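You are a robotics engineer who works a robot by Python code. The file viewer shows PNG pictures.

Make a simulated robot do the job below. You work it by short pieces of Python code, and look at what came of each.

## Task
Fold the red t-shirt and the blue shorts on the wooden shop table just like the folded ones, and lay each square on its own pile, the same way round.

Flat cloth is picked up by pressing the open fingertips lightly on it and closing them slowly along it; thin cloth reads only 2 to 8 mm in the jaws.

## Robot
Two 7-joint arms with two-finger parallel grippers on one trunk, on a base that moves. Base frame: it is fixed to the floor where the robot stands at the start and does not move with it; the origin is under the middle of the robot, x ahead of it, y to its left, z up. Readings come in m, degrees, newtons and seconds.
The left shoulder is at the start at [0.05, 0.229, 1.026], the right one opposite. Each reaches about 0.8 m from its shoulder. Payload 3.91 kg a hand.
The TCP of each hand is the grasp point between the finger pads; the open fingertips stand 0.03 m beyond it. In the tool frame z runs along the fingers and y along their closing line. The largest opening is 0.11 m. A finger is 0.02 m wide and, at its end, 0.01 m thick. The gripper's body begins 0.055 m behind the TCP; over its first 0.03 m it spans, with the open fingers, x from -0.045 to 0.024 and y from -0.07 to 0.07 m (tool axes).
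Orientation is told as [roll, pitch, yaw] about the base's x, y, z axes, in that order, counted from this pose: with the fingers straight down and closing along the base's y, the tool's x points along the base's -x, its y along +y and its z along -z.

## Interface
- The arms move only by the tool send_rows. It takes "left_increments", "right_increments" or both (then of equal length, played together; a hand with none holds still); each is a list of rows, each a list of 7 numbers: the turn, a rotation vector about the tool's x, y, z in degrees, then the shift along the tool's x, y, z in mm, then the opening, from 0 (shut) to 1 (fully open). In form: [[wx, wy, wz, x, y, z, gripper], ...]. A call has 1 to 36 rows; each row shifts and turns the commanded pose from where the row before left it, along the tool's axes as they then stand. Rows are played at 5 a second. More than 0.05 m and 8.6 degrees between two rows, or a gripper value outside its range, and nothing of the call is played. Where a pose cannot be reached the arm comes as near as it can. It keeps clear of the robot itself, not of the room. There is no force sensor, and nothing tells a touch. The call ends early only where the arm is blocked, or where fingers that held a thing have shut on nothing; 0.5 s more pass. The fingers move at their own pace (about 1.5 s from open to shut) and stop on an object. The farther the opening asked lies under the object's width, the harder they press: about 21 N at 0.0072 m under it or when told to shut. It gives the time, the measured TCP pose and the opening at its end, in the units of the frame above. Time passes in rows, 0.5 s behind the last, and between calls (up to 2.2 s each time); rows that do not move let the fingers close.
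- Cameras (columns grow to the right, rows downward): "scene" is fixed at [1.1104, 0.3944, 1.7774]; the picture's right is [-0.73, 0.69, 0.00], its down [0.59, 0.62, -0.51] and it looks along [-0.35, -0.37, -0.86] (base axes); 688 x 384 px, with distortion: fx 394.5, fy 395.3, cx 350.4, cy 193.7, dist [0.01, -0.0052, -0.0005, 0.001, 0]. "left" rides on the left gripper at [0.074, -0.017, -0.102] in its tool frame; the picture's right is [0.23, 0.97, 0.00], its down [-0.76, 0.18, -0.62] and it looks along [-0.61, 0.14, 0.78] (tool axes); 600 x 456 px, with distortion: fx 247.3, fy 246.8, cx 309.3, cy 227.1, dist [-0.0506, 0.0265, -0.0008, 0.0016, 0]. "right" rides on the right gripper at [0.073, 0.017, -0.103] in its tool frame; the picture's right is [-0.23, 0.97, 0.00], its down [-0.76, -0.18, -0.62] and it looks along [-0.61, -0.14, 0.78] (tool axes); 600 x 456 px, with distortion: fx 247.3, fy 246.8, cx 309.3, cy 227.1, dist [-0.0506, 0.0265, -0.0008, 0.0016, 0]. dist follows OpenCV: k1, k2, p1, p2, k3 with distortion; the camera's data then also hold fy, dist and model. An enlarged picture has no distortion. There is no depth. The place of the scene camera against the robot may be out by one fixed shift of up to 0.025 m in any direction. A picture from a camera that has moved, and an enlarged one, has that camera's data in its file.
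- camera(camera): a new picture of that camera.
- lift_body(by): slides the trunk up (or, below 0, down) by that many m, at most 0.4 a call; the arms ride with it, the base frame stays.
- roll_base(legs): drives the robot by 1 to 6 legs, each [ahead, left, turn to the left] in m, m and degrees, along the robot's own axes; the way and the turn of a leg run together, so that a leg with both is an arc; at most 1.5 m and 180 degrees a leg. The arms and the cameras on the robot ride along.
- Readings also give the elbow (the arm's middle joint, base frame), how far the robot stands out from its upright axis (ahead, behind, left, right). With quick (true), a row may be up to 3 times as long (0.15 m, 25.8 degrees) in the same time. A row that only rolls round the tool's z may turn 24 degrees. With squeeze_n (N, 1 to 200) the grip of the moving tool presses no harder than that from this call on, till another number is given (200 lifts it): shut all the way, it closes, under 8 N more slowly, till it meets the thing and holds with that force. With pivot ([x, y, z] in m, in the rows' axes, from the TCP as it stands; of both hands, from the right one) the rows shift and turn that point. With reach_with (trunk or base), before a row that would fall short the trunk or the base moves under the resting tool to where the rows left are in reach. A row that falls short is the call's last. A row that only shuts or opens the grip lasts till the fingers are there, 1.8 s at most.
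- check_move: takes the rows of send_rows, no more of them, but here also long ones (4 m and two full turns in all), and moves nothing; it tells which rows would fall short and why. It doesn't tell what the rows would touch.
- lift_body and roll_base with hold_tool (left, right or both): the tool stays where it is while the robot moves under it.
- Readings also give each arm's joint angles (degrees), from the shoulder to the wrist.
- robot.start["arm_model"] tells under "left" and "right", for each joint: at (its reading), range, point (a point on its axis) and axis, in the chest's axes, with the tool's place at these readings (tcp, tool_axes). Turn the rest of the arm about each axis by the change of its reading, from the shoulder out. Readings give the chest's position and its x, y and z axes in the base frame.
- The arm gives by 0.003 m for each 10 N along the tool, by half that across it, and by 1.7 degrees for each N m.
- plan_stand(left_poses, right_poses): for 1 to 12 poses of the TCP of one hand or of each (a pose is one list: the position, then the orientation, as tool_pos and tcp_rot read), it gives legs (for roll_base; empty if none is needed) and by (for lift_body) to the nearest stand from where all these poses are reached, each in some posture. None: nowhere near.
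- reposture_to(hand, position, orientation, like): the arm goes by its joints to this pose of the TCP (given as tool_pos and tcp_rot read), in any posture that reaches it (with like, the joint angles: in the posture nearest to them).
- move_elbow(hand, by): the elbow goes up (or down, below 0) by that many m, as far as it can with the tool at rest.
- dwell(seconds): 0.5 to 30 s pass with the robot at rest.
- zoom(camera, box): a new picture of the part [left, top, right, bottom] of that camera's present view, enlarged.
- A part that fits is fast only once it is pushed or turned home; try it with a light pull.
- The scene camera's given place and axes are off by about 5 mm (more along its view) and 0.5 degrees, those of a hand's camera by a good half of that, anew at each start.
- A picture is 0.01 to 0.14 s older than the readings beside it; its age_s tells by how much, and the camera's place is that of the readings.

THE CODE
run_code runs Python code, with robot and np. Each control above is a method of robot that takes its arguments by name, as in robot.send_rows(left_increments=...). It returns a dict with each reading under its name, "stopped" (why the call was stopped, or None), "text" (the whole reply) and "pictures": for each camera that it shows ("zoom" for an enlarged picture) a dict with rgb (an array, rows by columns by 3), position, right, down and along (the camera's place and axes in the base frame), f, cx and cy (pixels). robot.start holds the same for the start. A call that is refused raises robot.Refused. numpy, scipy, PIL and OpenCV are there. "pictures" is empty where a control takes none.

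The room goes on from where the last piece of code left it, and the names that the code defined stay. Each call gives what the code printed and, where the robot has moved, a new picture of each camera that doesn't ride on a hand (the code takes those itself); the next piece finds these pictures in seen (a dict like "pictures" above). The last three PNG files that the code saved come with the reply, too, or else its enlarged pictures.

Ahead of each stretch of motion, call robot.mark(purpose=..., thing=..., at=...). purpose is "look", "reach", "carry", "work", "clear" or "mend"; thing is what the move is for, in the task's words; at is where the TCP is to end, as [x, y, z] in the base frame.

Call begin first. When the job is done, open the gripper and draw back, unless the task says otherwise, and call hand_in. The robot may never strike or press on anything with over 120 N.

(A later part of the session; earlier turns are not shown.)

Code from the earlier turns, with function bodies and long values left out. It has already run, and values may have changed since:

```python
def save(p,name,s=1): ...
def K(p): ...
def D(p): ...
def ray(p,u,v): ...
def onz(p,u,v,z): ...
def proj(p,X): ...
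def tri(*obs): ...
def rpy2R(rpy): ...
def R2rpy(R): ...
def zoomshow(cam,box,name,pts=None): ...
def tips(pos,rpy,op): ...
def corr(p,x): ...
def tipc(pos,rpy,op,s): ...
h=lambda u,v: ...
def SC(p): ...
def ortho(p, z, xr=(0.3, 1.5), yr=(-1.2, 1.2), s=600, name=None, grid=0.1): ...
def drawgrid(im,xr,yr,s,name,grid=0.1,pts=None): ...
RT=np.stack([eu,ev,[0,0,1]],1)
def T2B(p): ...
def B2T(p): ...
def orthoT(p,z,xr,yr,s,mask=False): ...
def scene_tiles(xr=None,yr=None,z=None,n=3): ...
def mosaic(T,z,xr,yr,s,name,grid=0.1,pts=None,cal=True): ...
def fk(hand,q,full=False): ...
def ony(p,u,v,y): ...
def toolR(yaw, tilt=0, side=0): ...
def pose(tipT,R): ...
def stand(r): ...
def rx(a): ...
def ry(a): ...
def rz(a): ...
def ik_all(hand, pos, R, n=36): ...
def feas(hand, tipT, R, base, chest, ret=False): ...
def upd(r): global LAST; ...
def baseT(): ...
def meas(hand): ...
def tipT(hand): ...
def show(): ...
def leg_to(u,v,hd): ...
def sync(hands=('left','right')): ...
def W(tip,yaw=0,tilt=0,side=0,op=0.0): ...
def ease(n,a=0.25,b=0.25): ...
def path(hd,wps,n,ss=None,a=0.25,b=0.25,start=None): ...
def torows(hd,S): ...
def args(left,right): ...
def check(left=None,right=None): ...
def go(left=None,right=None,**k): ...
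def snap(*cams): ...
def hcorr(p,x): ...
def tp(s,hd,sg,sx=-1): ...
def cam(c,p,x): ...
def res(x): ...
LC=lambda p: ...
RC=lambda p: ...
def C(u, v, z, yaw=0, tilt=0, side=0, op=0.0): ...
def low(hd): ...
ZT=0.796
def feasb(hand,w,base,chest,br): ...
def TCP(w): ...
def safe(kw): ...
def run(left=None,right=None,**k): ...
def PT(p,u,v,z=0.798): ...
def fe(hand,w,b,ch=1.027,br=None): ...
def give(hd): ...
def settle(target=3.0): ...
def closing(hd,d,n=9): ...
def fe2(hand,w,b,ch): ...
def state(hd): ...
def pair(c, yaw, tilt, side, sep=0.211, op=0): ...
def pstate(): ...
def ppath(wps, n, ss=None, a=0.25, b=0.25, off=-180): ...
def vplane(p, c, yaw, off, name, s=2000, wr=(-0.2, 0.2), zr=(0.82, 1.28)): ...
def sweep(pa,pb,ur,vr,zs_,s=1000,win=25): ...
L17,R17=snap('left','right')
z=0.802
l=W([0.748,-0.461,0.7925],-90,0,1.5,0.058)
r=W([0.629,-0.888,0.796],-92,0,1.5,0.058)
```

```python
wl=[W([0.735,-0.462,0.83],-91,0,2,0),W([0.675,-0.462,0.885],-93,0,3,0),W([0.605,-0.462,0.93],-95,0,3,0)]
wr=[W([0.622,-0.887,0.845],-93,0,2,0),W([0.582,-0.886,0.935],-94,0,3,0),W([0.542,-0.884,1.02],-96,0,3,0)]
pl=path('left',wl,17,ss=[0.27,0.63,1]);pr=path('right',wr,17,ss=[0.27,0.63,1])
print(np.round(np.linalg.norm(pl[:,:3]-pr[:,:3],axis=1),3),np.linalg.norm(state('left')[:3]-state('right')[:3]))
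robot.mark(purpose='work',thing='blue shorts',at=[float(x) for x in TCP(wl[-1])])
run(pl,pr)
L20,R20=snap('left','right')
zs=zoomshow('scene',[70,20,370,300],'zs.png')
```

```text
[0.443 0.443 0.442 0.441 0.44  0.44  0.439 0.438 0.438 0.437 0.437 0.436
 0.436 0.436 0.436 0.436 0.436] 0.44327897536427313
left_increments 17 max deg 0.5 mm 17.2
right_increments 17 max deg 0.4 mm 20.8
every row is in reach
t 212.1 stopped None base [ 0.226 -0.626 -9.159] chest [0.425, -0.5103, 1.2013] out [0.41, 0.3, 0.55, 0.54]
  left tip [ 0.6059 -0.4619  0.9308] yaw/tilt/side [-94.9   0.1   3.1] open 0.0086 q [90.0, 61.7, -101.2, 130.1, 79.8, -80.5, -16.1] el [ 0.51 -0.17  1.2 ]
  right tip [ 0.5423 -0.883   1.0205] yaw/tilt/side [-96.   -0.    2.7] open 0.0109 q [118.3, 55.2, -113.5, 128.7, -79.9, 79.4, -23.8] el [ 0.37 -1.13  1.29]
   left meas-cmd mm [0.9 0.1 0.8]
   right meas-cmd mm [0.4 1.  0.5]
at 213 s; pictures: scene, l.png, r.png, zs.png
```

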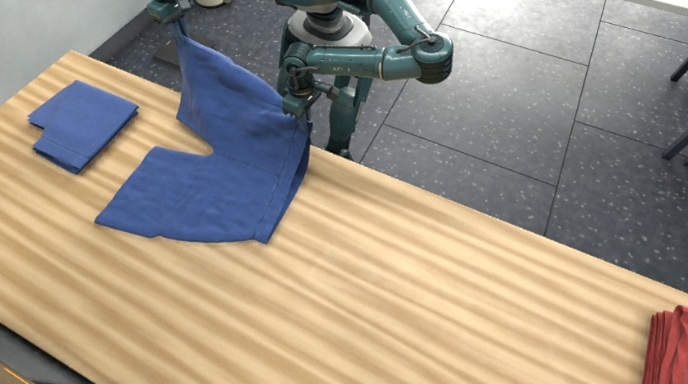

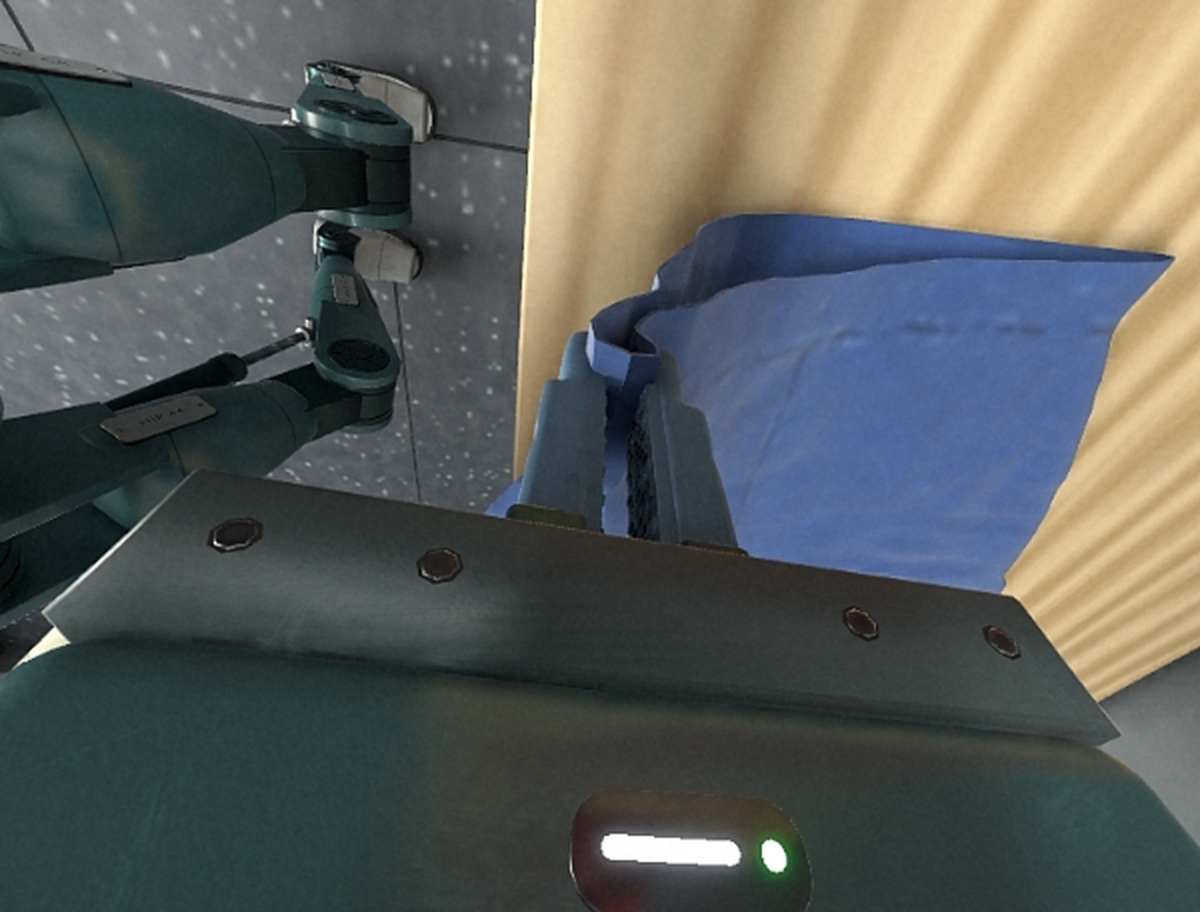

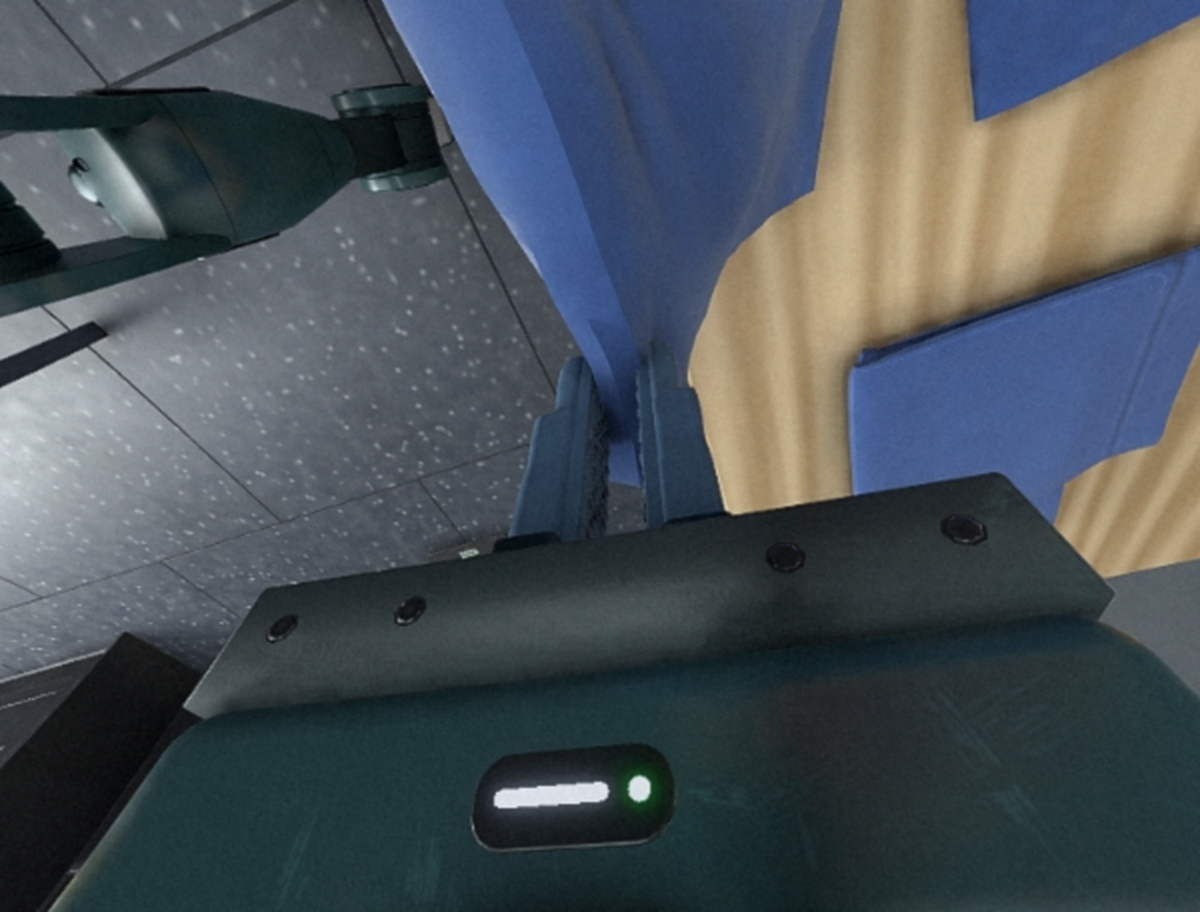

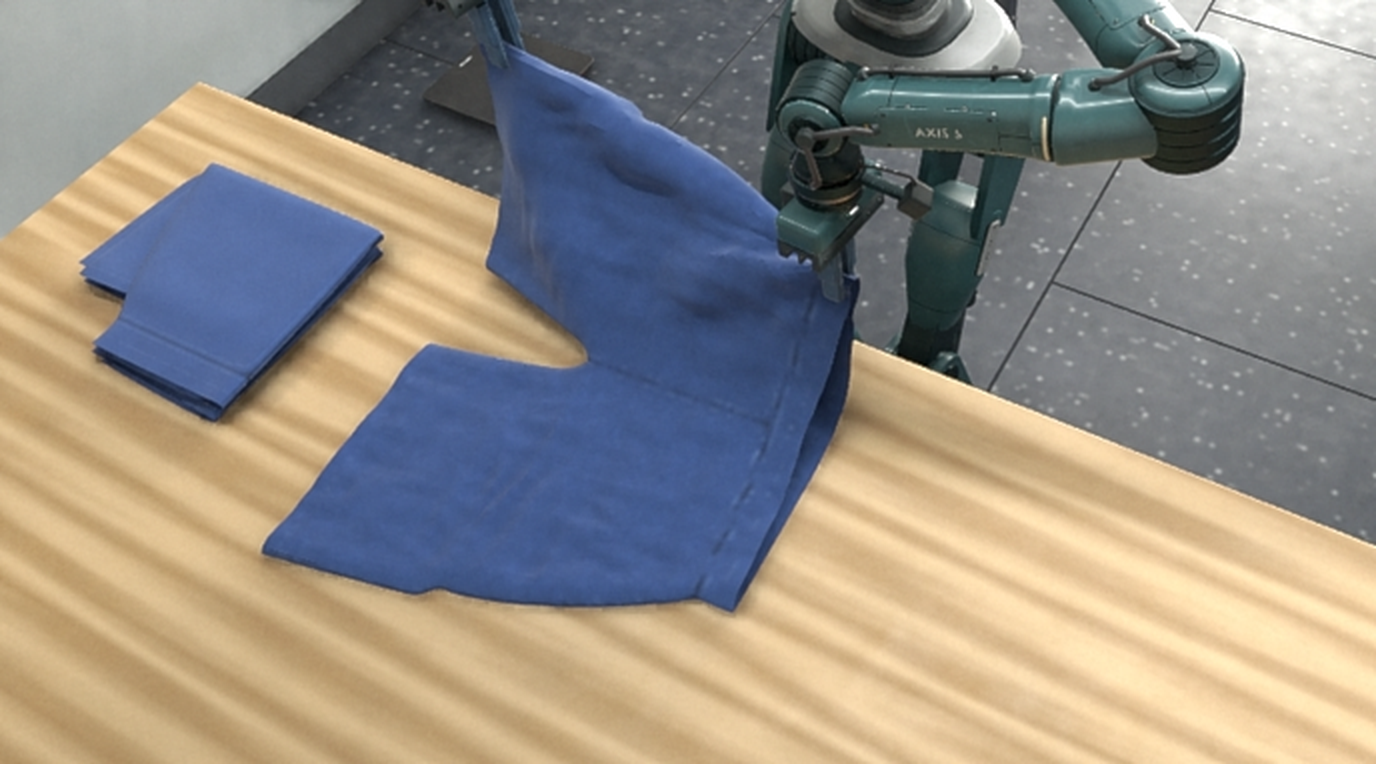

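```python
mosaic([zs],0.802,(0.55,1.15),(-1.0,-0.36),1400,'o1.png',0.05)
z=0.802
print('scene: far waist',PT(SC(zs),735,610,z),'far hem outer',PT(SC(zs),263,551,z),'far hem inner',PT(SC(zs),428,345,z),'step',PT(SC(zs),432,590,z))
print('L far waist',PT(LC(L20),1173,258,z),'R far hem inner',PT(RC(R20),975,121,z))
for n,a,b_ in [('far waist',(LC(L20),*h(1173,258)),(SC(zs),*h(735,610))),('far hem inner',(RC(R20),*h(975,121)),(SC(zs),*h(428,345))),('near hem inner',(RC(R20),*h(815,191)),(SC(zs),*h(487,265))),('seam top',(LC(L20),*h(806,352)),(SC(zs),*h(770,421))),
  ('pile waist corner',(RC(R20),*h(1162,443)),(SC(zs),*h(94,347))),('pile nose corner',(RC(R20),*h(856,368)),(SC(zs),*h(380,234)))]:
    X,e=tri(a,b_);print(n,np.round(B2T(X),4),np.round(e,4))
```

```text
scene: far waist [ 0.9128 -0.424   0.802 ] far hem outer [ 1.062  -0.8874  0.802 ] far hem inner [ 0.7847 -0.9089  0.802 ] step [ 1.0229 -0.705   0.802 ]
L far waist [ 0.9131 -0.4326  0.802 ] R far hem inner [ 0.7748 -0.9079  0.802 ]
far waist [ 0.9126 -0.4289  0.8006] [0.004 0.004]
far hem inner [ 0.781  -0.9121  0.795 ] [0.0027 0.0027]
near hem inner [ 0.6703 -0.909   0.8194] [0.0007 0.0007]
seam top [ 0.7187 -0.4981  0.8242] [0.0019 0.0019]
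pile waist corner [ 0.9539 -1.2249  0.8215] [0.0001 0.0001]
pile nose corner [ 0.6885 -1.0461  0.8248] [0.0018 0.0018]
at 213 s; pictures: o1.png
```

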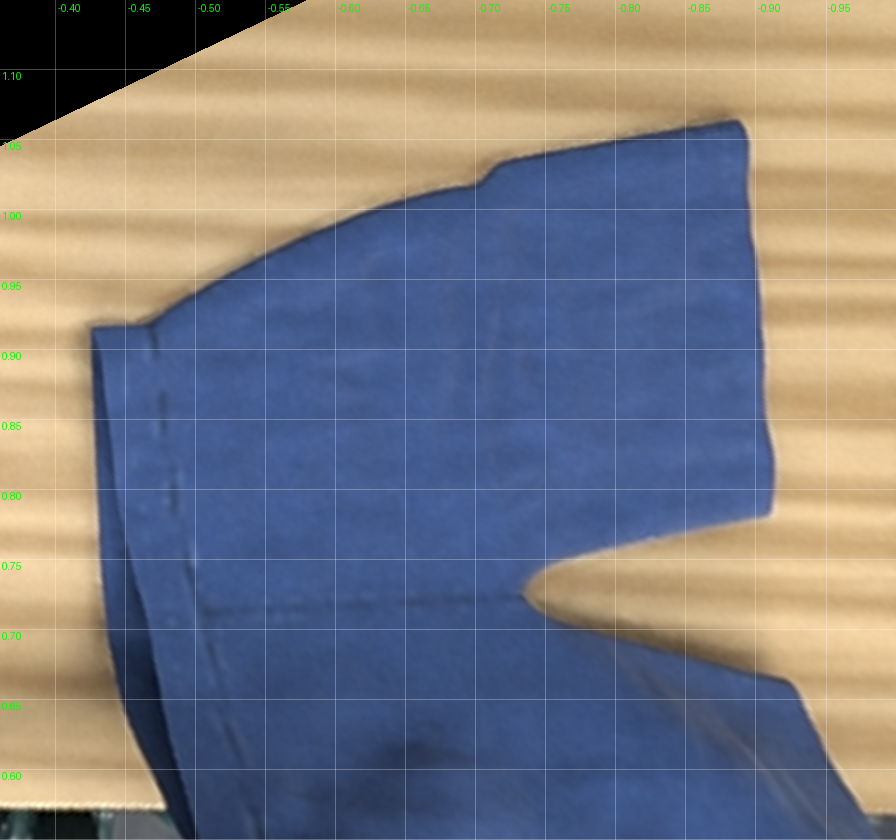

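```python
wl=[W([0.600,-0.463,0.938],-98,0,2,0)];wr=[W([0.518,-0.880,1.048],-99,0,2,0)]
pl=path('left',wl,5);pr=path('right',wr,5)
print(np.round(np.linalg.norm(pl[:,:3]-pr[:,:3],axis=1),3))
run(pl,pr)
zs=zoomshow('scene',[70,20,370,300],'zs.png')
mosaic([zs],0.802,(0.55,1.15),(-1.0,-0.36),1400,'o1.png',0.05)
L21,R21=[robot.camera(camera=c)['pictures'][c] for c in('left','right')];save(R21,'r.png',2)
```

```text
[0.436 0.437 0.438 0.438 0.439]
left_increments 5 max deg 0.8 mm 2.3
right_increments 5 max deg 0.8 mm 9.0
every row is in reach
t 214.1 stopped None base [ 0.226 -0.626 -9.159] chest [0.425, -0.5105, 1.2024] out [0.4, 0.3, 0.55, 0.54]
  left tip [ 0.6011 -0.4626  0.9389] yaw/tilt/side [-97.8  -0.1   1.9] open 0.0086 q [91.3, 61.5, -101.0, 130.4, 82.1, -81.6, -18.9] el [ 0.52 -0.18  1.2 ]
  right tip [ 0.5182 -0.8787  1.0488] yaw/tilt/side [-98.7  -0.    1.9] open 0.0109 q [122.1, 56.9, -110.6, 132.1, -74.6, 83.2, -19.4] el [ 0.35 -1.13  1.29]
   left meas-cmd mm [1.1 0.3 0.9]
   right meas-cmd mm [0.2 1.3 0.8]
at 215 s; pictures: scene, zs.png, o1.png, r.png
```

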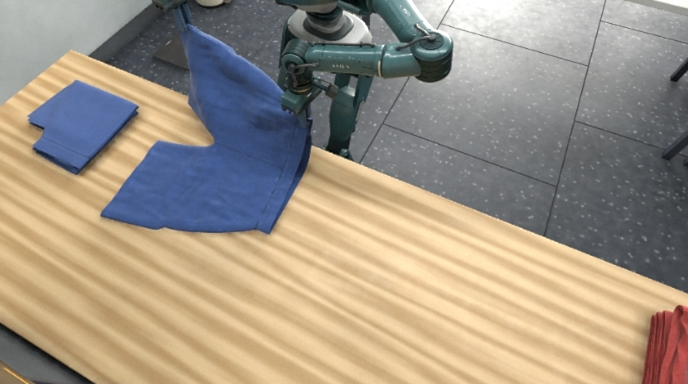

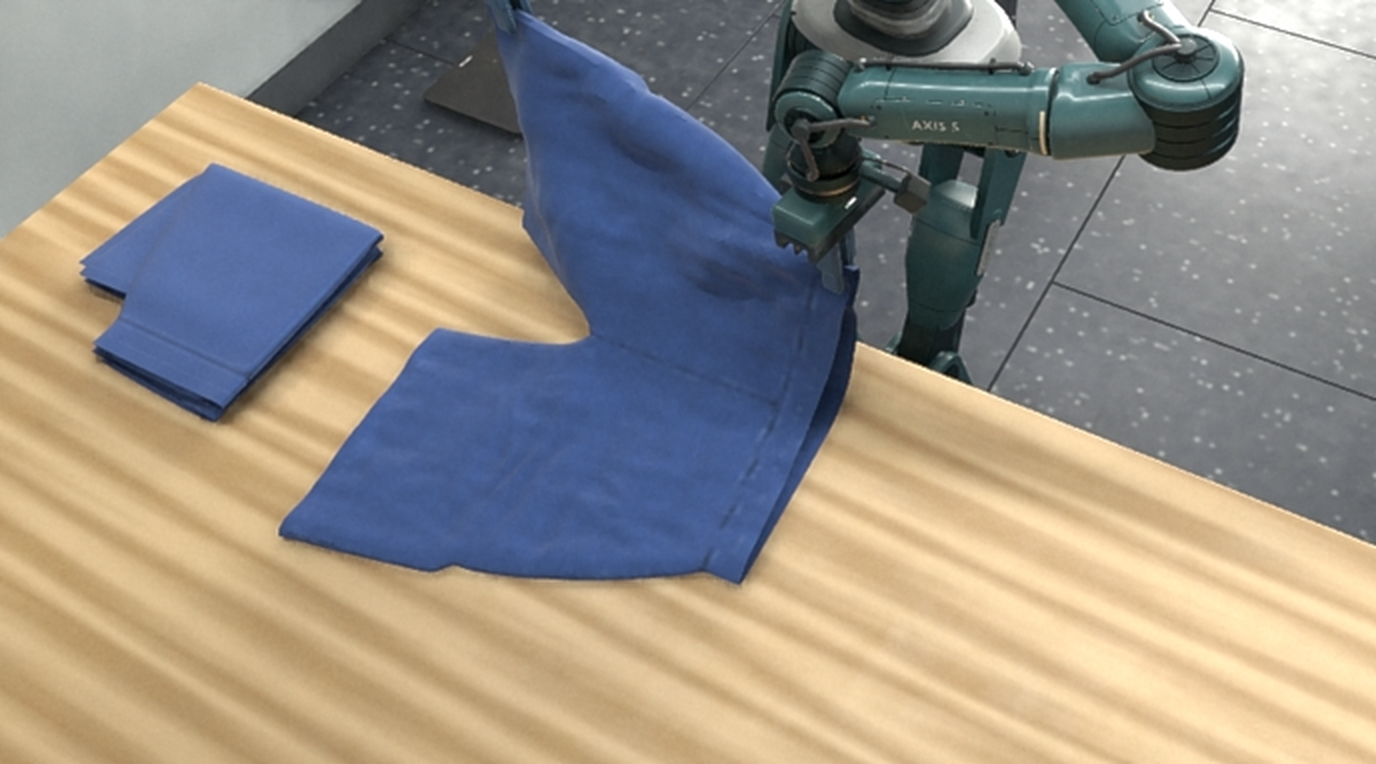

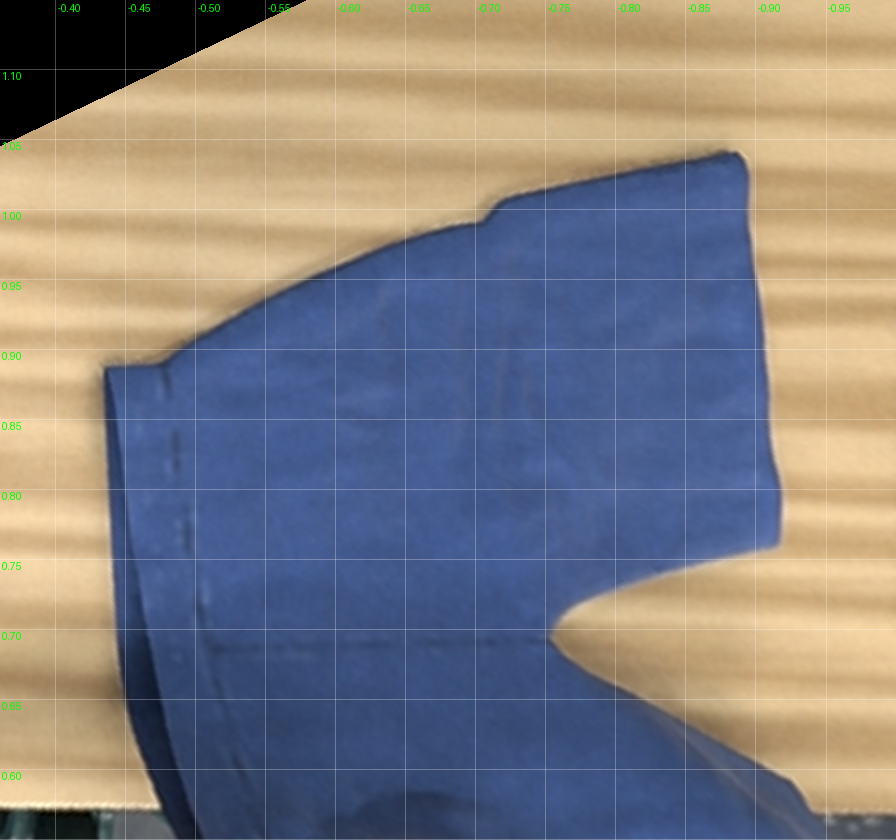

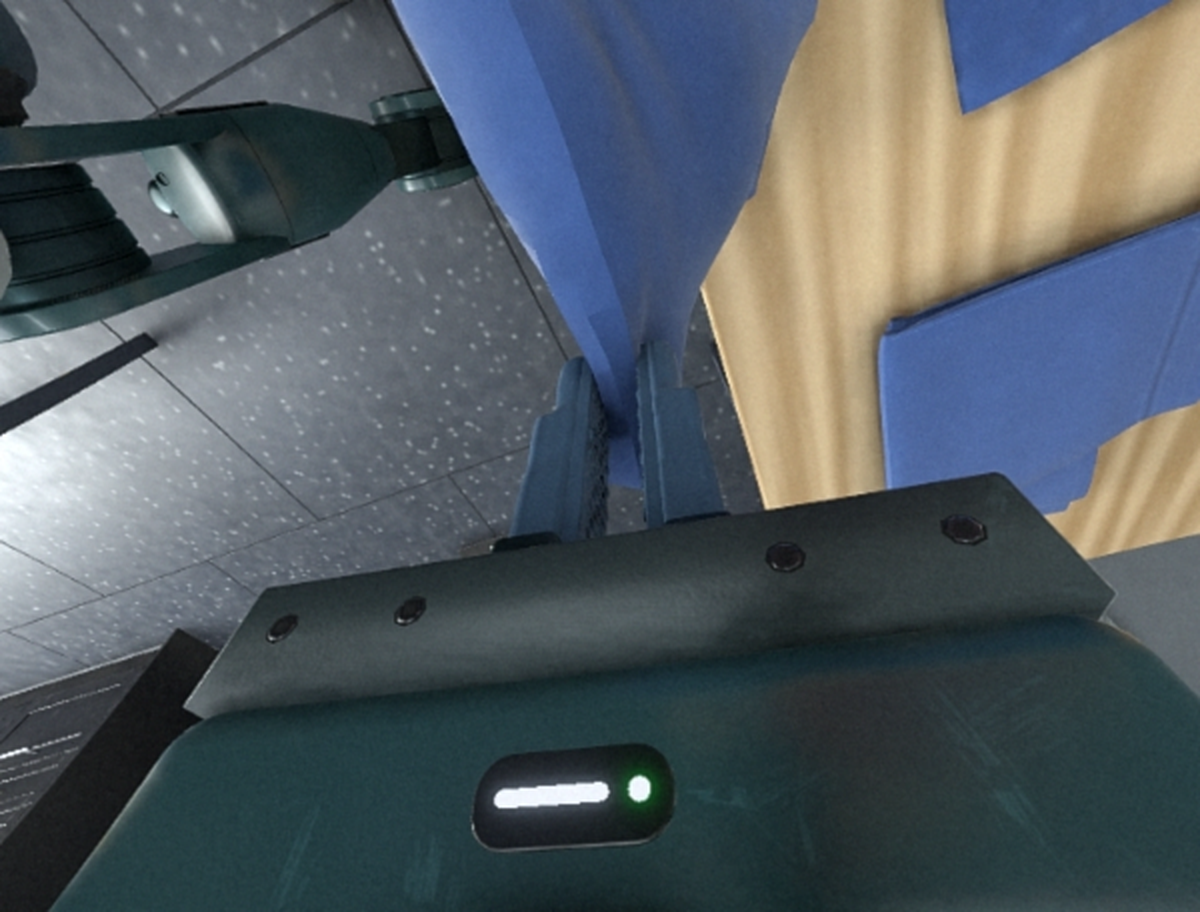

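```python
robot.mark(purpose='work',thing='blue shorts',at=[float(x) for x in TCP(W([0.725,-0.462,0.938],-84))])
upd(robot.roll_base(legs=[leg_to(0.403,-0.712,5.5)]));sync();show()
L22,R22=snap('left','right')
zs=zoomshow('scene',[70,0,370,280],'zs.png')
```

```text
t 216.8 stopped None base [ 0.401 -0.71   5.141] chest [0.6206, -0.5312, 1.203] out [0.4, 0.3, 0.55, 0.54]
  left tip [ 0.7239 -0.4597  0.9385] yaw/tilt/side [-83.2  -0.2   1.9] open 0.0086 q [91.4, 61.4, -101.3, 130.3, 82.1, -81.5, -18.8] el [ 0.57 -0.2   1.2 ]
  right tip [ 0.7494 -0.8832  1.0476] yaw/tilt/side [-84.6   0.    2. ] open 0.0109 q [122.0, 56.9, -110.7, 132.1, -74.9, 83.1, -18.8] el [ 0.65 -1.17  1.3 ]
at 218 s; pictures: scene, l.png, r.png, zs.png
```

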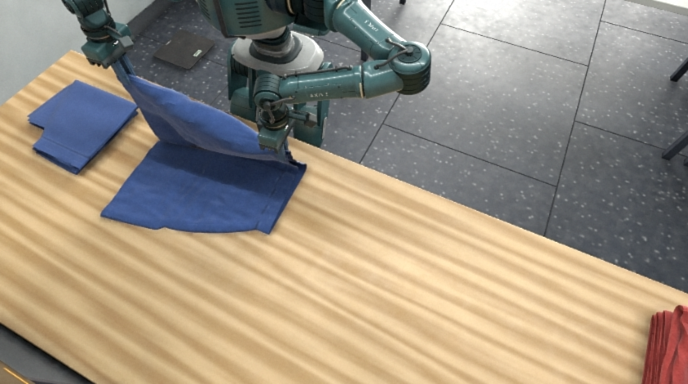

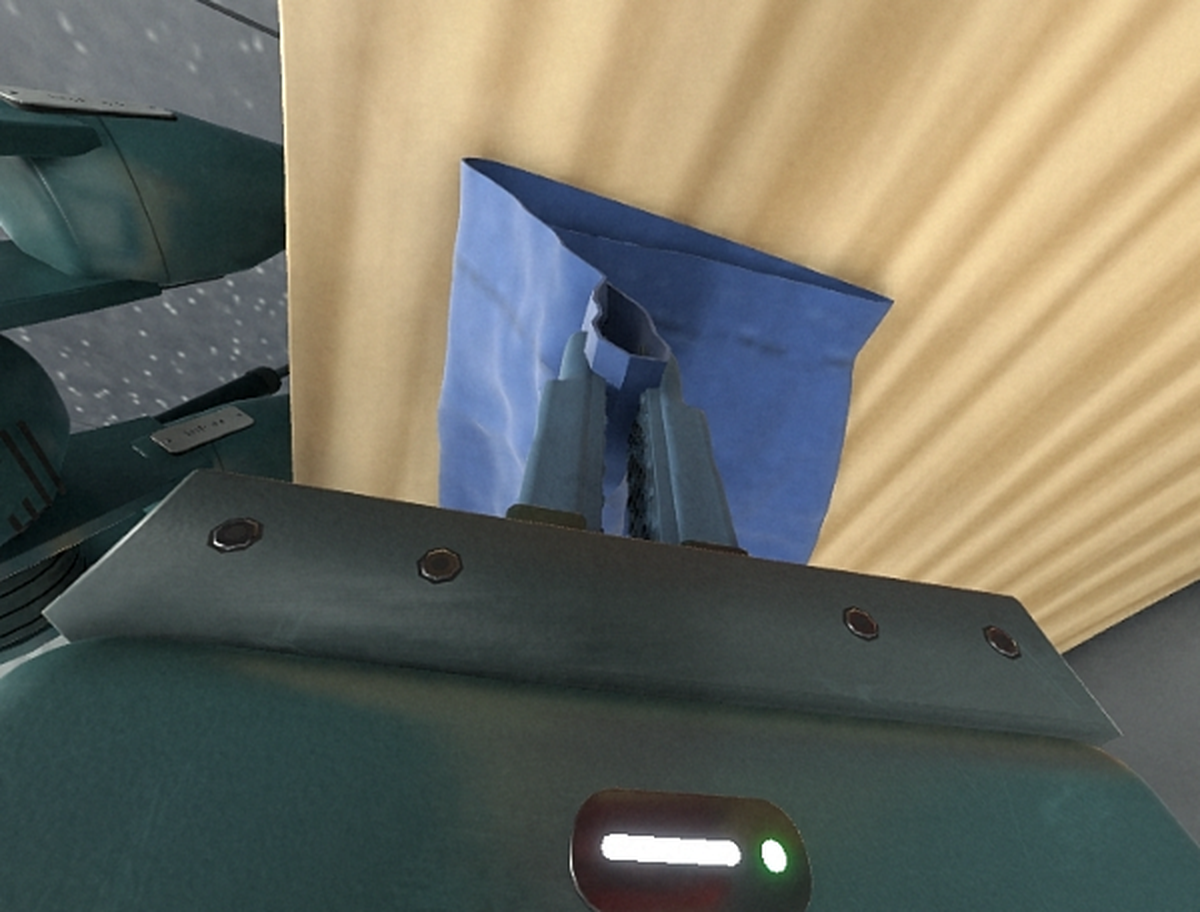

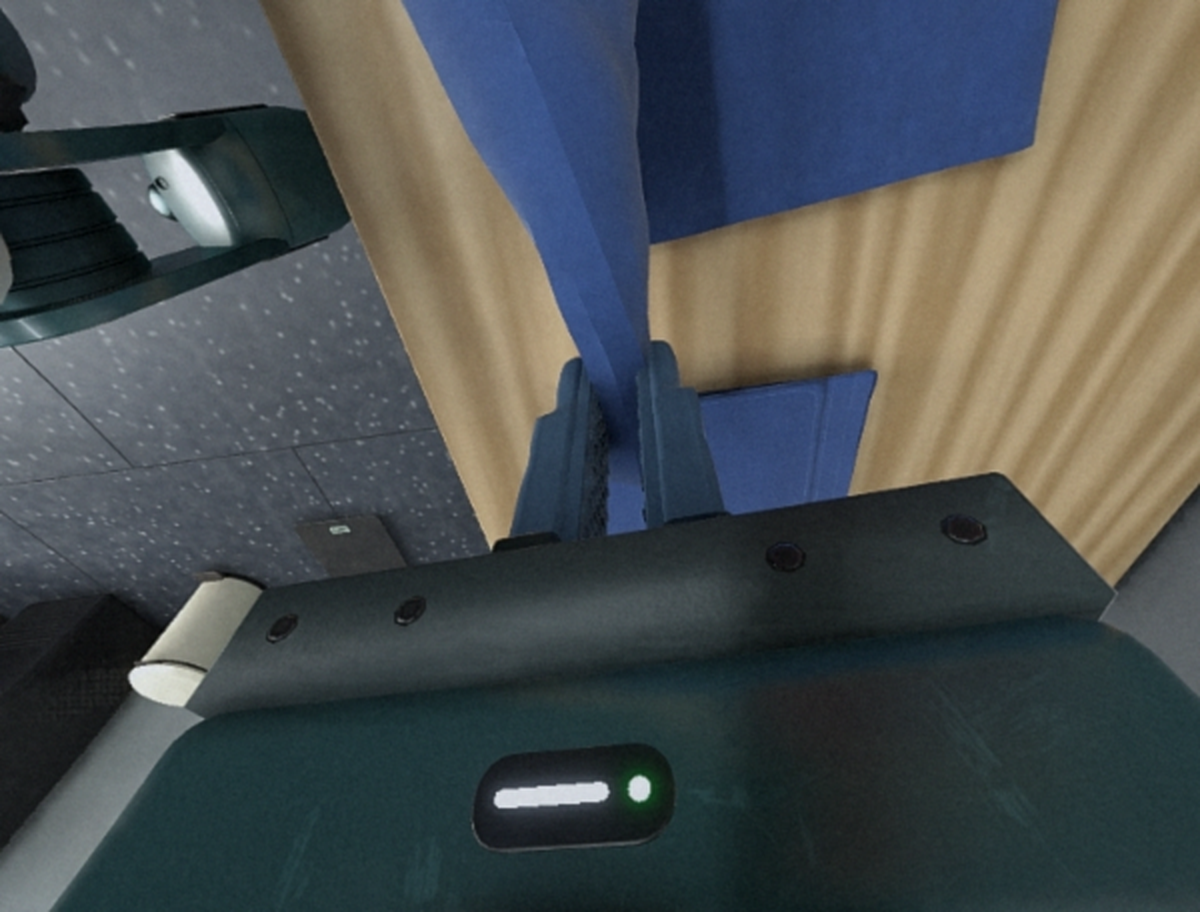

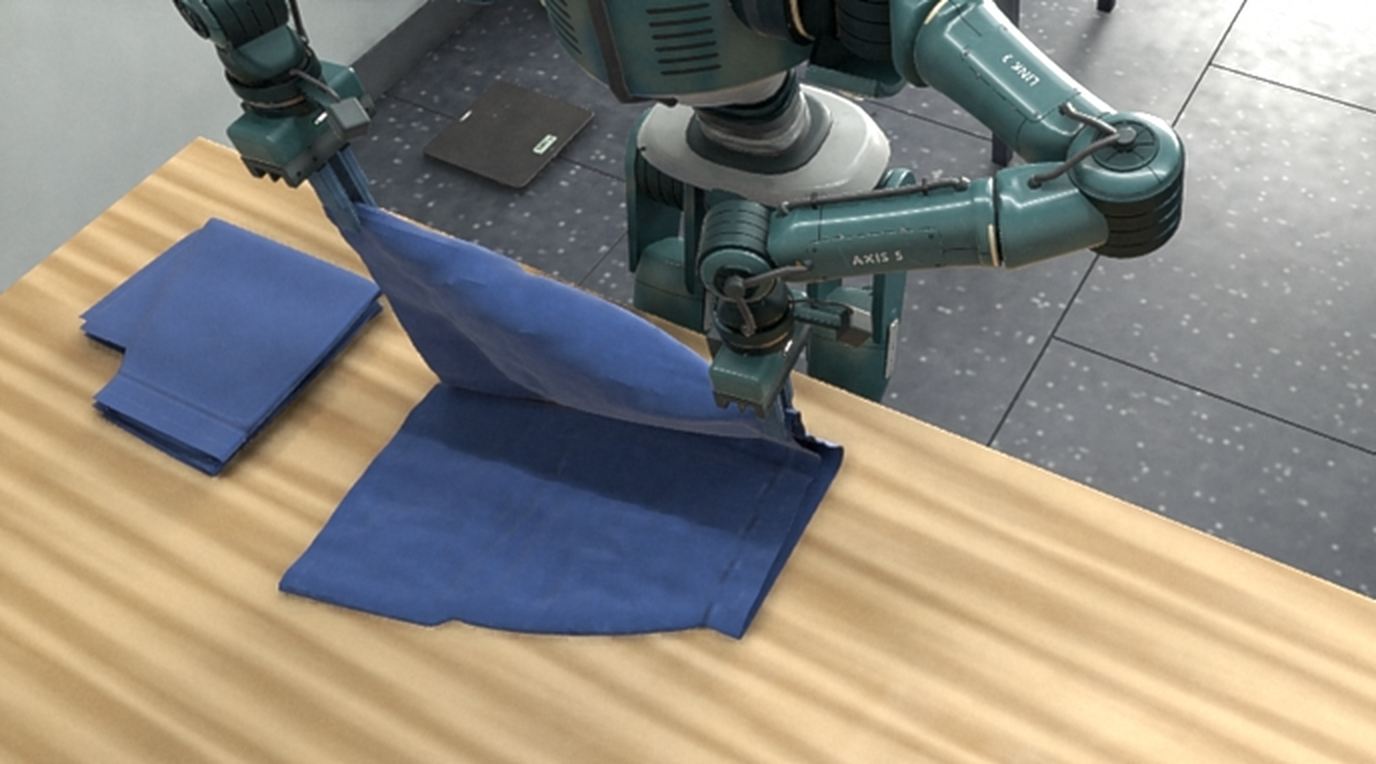

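```python
z=0.80
print('far waist corner',PT(LC(L22),893,301,z),'band end',PT(LC(L22),856,354,z),'nose',PT(LC(L22),463,159,0.81),PT(LC(L22),440,505,0.81),'waist edge',PT(LC(L22),600,195,0.797))
print('far hem outer',PT(RC(R22),1033,145,z),'side',PT(RC(R22),1057,3,z),'hem',PT(RC(R22),652,244,z),PT(RC(R22),850,195,z))
for n,a,b_ in [('far waist',(LC(L22),*h(893,301)),(SC(zs),*h(741,638))),('far hem outer',(RC(R22),*h(1033,145)),(SC(zs),*h(279,588))),('nose',(LC(L22),*h(463,159)),(SC(zs),*h(842,450))),('pile waist inner',(RC(R22),*h(875,372)),(SC(zs),*h(222,462)))]:
    X,e=tri(a,b_);print(n,np.round(B2T(X),4),np.round(e,4))
z1=zoomshow('left',[260,120,370,220],'z1.png')
# held corner: ray against the plane through the fingers
for n,(px,py) in [('corner a',(597,340)),('corner b',(630,355)),('corner c',(665,360))]:
    o,d=ray(LC(L22),*h(px,py));o=B2T(o);d=RT.T@d;t=(-0.438-o[1])/d[1];print(n,np.round(o+t*d-tipT('left'),4))
```

```text
far waist corner [ 0.888 -0.439  0.8  ] band end [ 0.8884 -0.4745  0.8   ] nose [ 0.6491 -0.4475  0.81  ] [ 0.6674 -0.6712  0.81  ] waist edge [ 0.7131 -0.4438  0.797 ]
far hem outer [ 1.0408 -0.8854  0.8   ] side [ 1.0242 -0.8141  0.8   ] hem [ 0.7774 -0.9146  0.8   ] [ 0.9203 -0.9     0.8   ]
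far waist [ 0.886  -0.4366  0.8013] [0.0023 0.0023]
far hem outer [ 1.0396 -0.8856  0.8027] [0.0009 0.0009]
nose [ 0.6497 -0.4483  0.8107] [0.0011 0.0011]
pile waist inner [ 0.9534 -1.0369  0.8204] [0.0003 0.0003]
corner a [-0.0143  0.0217  0.034 ]
corner b [-0.0071  0.0217  0.0362]
corner c [0.001  0.0217 0.0334]
at 218 s; pictures: z1.png
```

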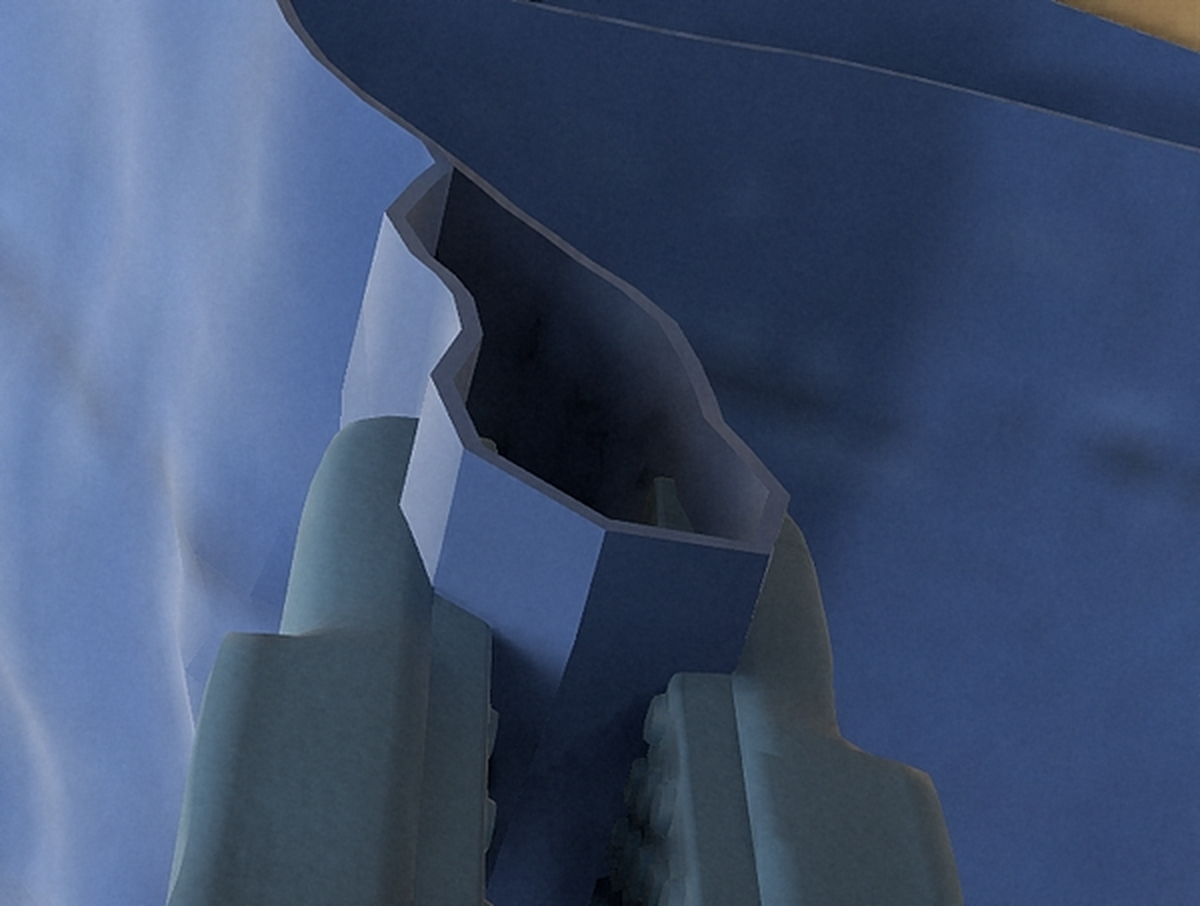

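```python
wl=[W([0.772,-0.461,0.902],-85,0,-8,0),W([0.820,-0.461,0.852],-87,0,-17,0),W([0.849,-0.461,0.816],-88,0,-22,0)]
wr=[W([0.832,-0.884,0.975],-86,0,-6,0),W([0.922,-0.885,0.888],-87,0,-10,0),W([0.980,-0.885,0.819],-88,0,-9,0)]
pl=path('left',wl,18,ss=[0.35,0.72,1],b=0.35);pr=path('right',wr,18,ss=[0.35,0.72,1],b=0.35)
print(np.round(np.linalg.norm(pl[:,:3]-pr[:,:3],axis=1),3))
b=baseT();print([ (fe('left',x,b,1.2),fe('right',y,b,1.2)) for x,y in zip(pl[1::2],pr[1::2])])
robot.mark(purpose='work',thing='blue shorts',at=[float(x) for x in TCP(wl[-1])])
run(pl,pr);print(give('left'),give('right'))
L23,R23=snap('left','right')
zs=zoomshow('scene',[60,80,330,280],'zs.png')
```

```text
[0.438 0.437 0.436 0.435 0.434 0.434 0.433 0.434 0.435 0.436 0.437 0.438
 0.439 0.44  0.442 0.443 0.444 0.444]
[(15, 14), (22, 22), (31, 29), (34, 30), (32, 31), (32, 32), (34, 34), (33, 35), (32, 36)]
left_increments 18 max deg 2.0 mm 14.4
right_increments 18 max deg 1.7 mm 24.8
every row is in reach
t 222.4 stopped None base [ 0.402 -0.71   5.141] chest [0.6207, -0.5313, 1.2031] out [0.65, 0.3, 0.43, 0.4]
  left tip [ 0.8485 -0.4609  0.8165] yaw/tilt/side [-87.8  -0.2 -22. ] open 0.0088 q [76.7, 28.8, -102.6, 65.4, 99.4, -86.3, -57.4] el [ 0.69 -0.32  1.13]
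  right tip [ 0.9802 -0.8851  0.8199] yaw/tilt/side [-87.9   0.1  -8.8] open 0.0109 q [82.7, 22.2, -113.9, 49.5, -72.9, 73.2, -62.4] el [ 0.77 -1.01  1.16]
   left meas-cmd mm [-0.5  0.   0.5]
   right meas-cmd mm [ 0.1 -0.1  0.9]
0.48448436299652897 0.8693497821459228
at 223 s; pictures: scene, l.png, r.png, zs.png
```

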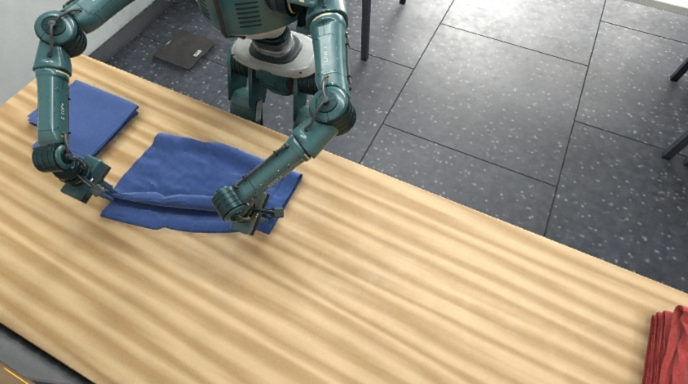

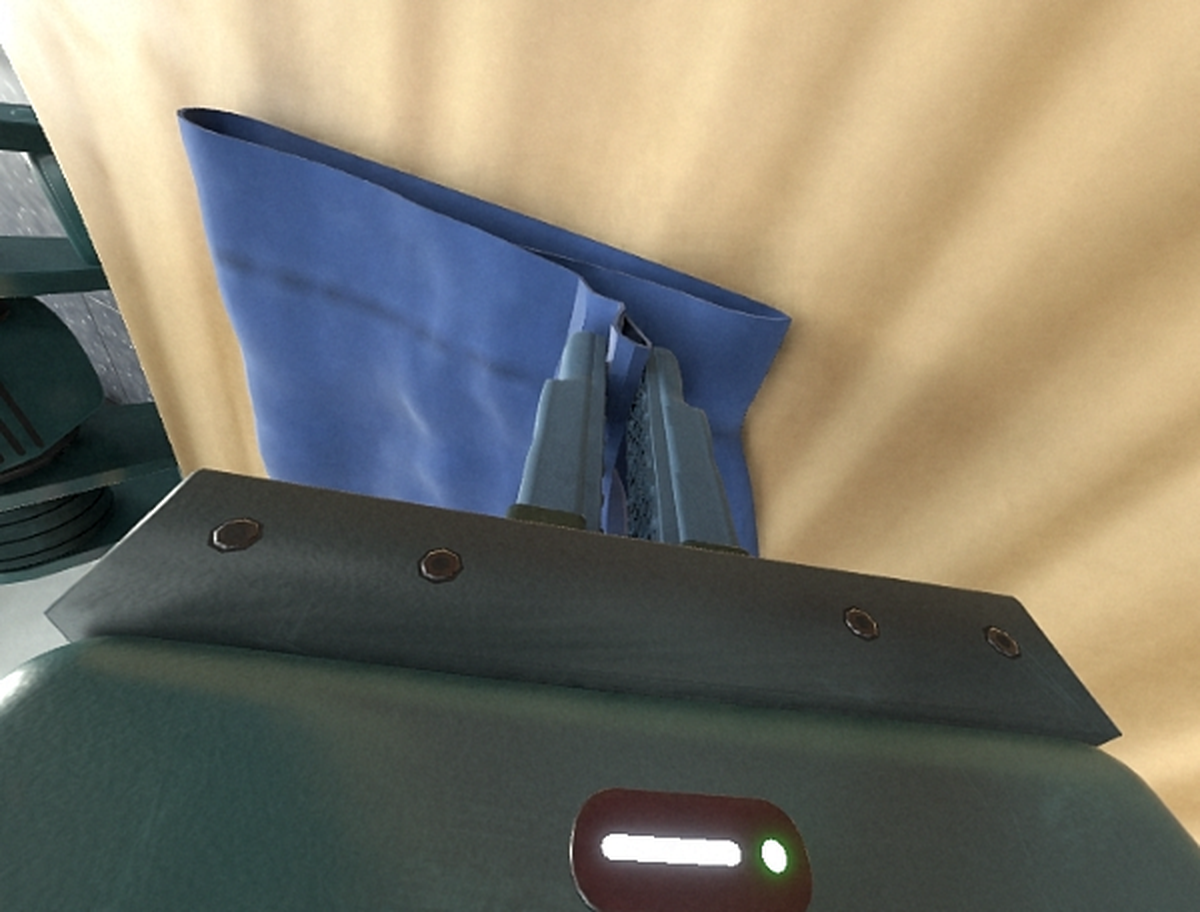

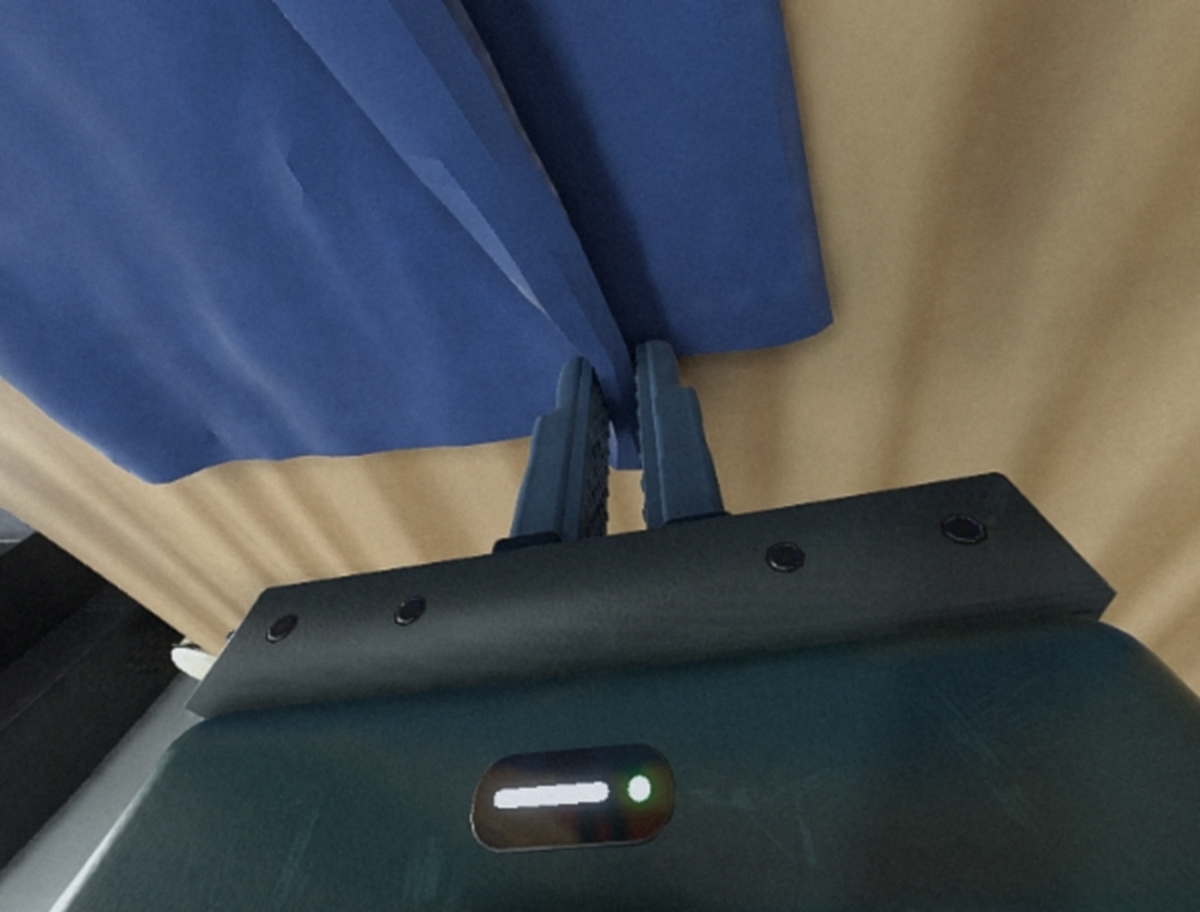

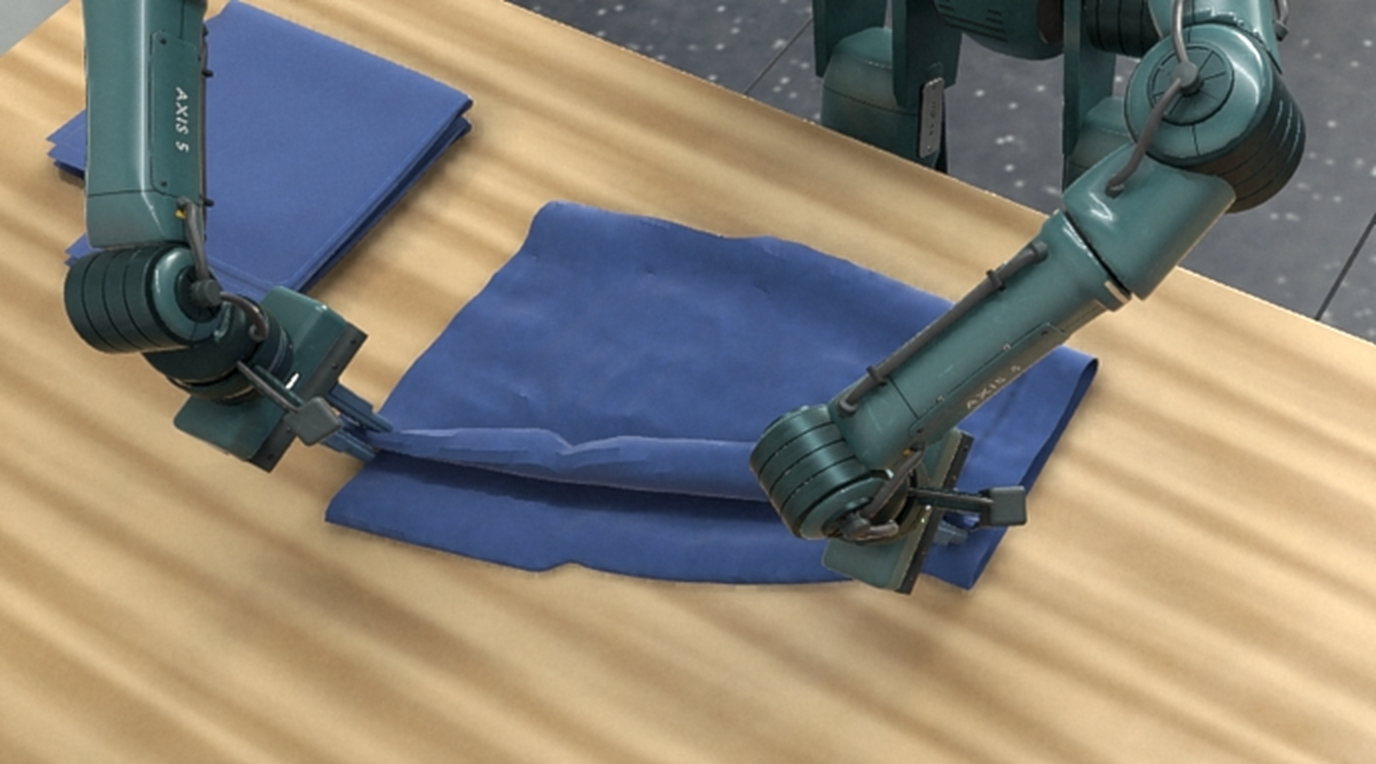

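```python
def onv(p,px,py,v):
    o,d=ray(p,*h(px,py));o=B2T(o);d=RT.T@d;return np.round(o+(v-o[1])/d[1]*d,4)
for v in(-0.71,-0.725,-0.74): print('step',onv(SC(zs),565,445,v),onv(SC(zs),545,430,v-0.02))
print('waist nose',PT(LC(L23),179,113,0.808),'fold',PT(LC(L23),266,472,0.81),'far corner',PT(LC(L23),790,320,0.801))
print('hem inner',PT(RC(R23),155,484,0.805),'lower hem outer',PT(RC(R23),832,322,0.801),'upper hem',PT(RC(R23),525,438,0.808))
mosaic([zs],0.808,(0.6,1.15),(-1.0,-0.36),1400,'o1.png',0.05)
z2=zoomshow('scene',[110,165,230,240],'z2.png')
```

```text
step [ 0.9393 -0.71    0.8806] [ 0.9358 -0.73    0.881 ]
step [ 0.9336 -0.725   0.8608] [ 0.9301 -0.745   0.8618]
step [ 0.9278 -0.74    0.841 ] [ 0.9245 -0.76    0.8426]
waist nose [ 0.6725 -0.4452  0.808 ] fold [ 0.6734 -0.6118  0.81  ] far corner [ 0.8862 -0.4345  0.801 ]
hem inner [ 0.717  -0.9325  0.805 ] lower hem outer [ 1.0431 -0.8839  0.801 ] upper hem [ 0.9348 -0.9153  0.808 ]
at 223 s; pictures: o1.png, z2.png
```

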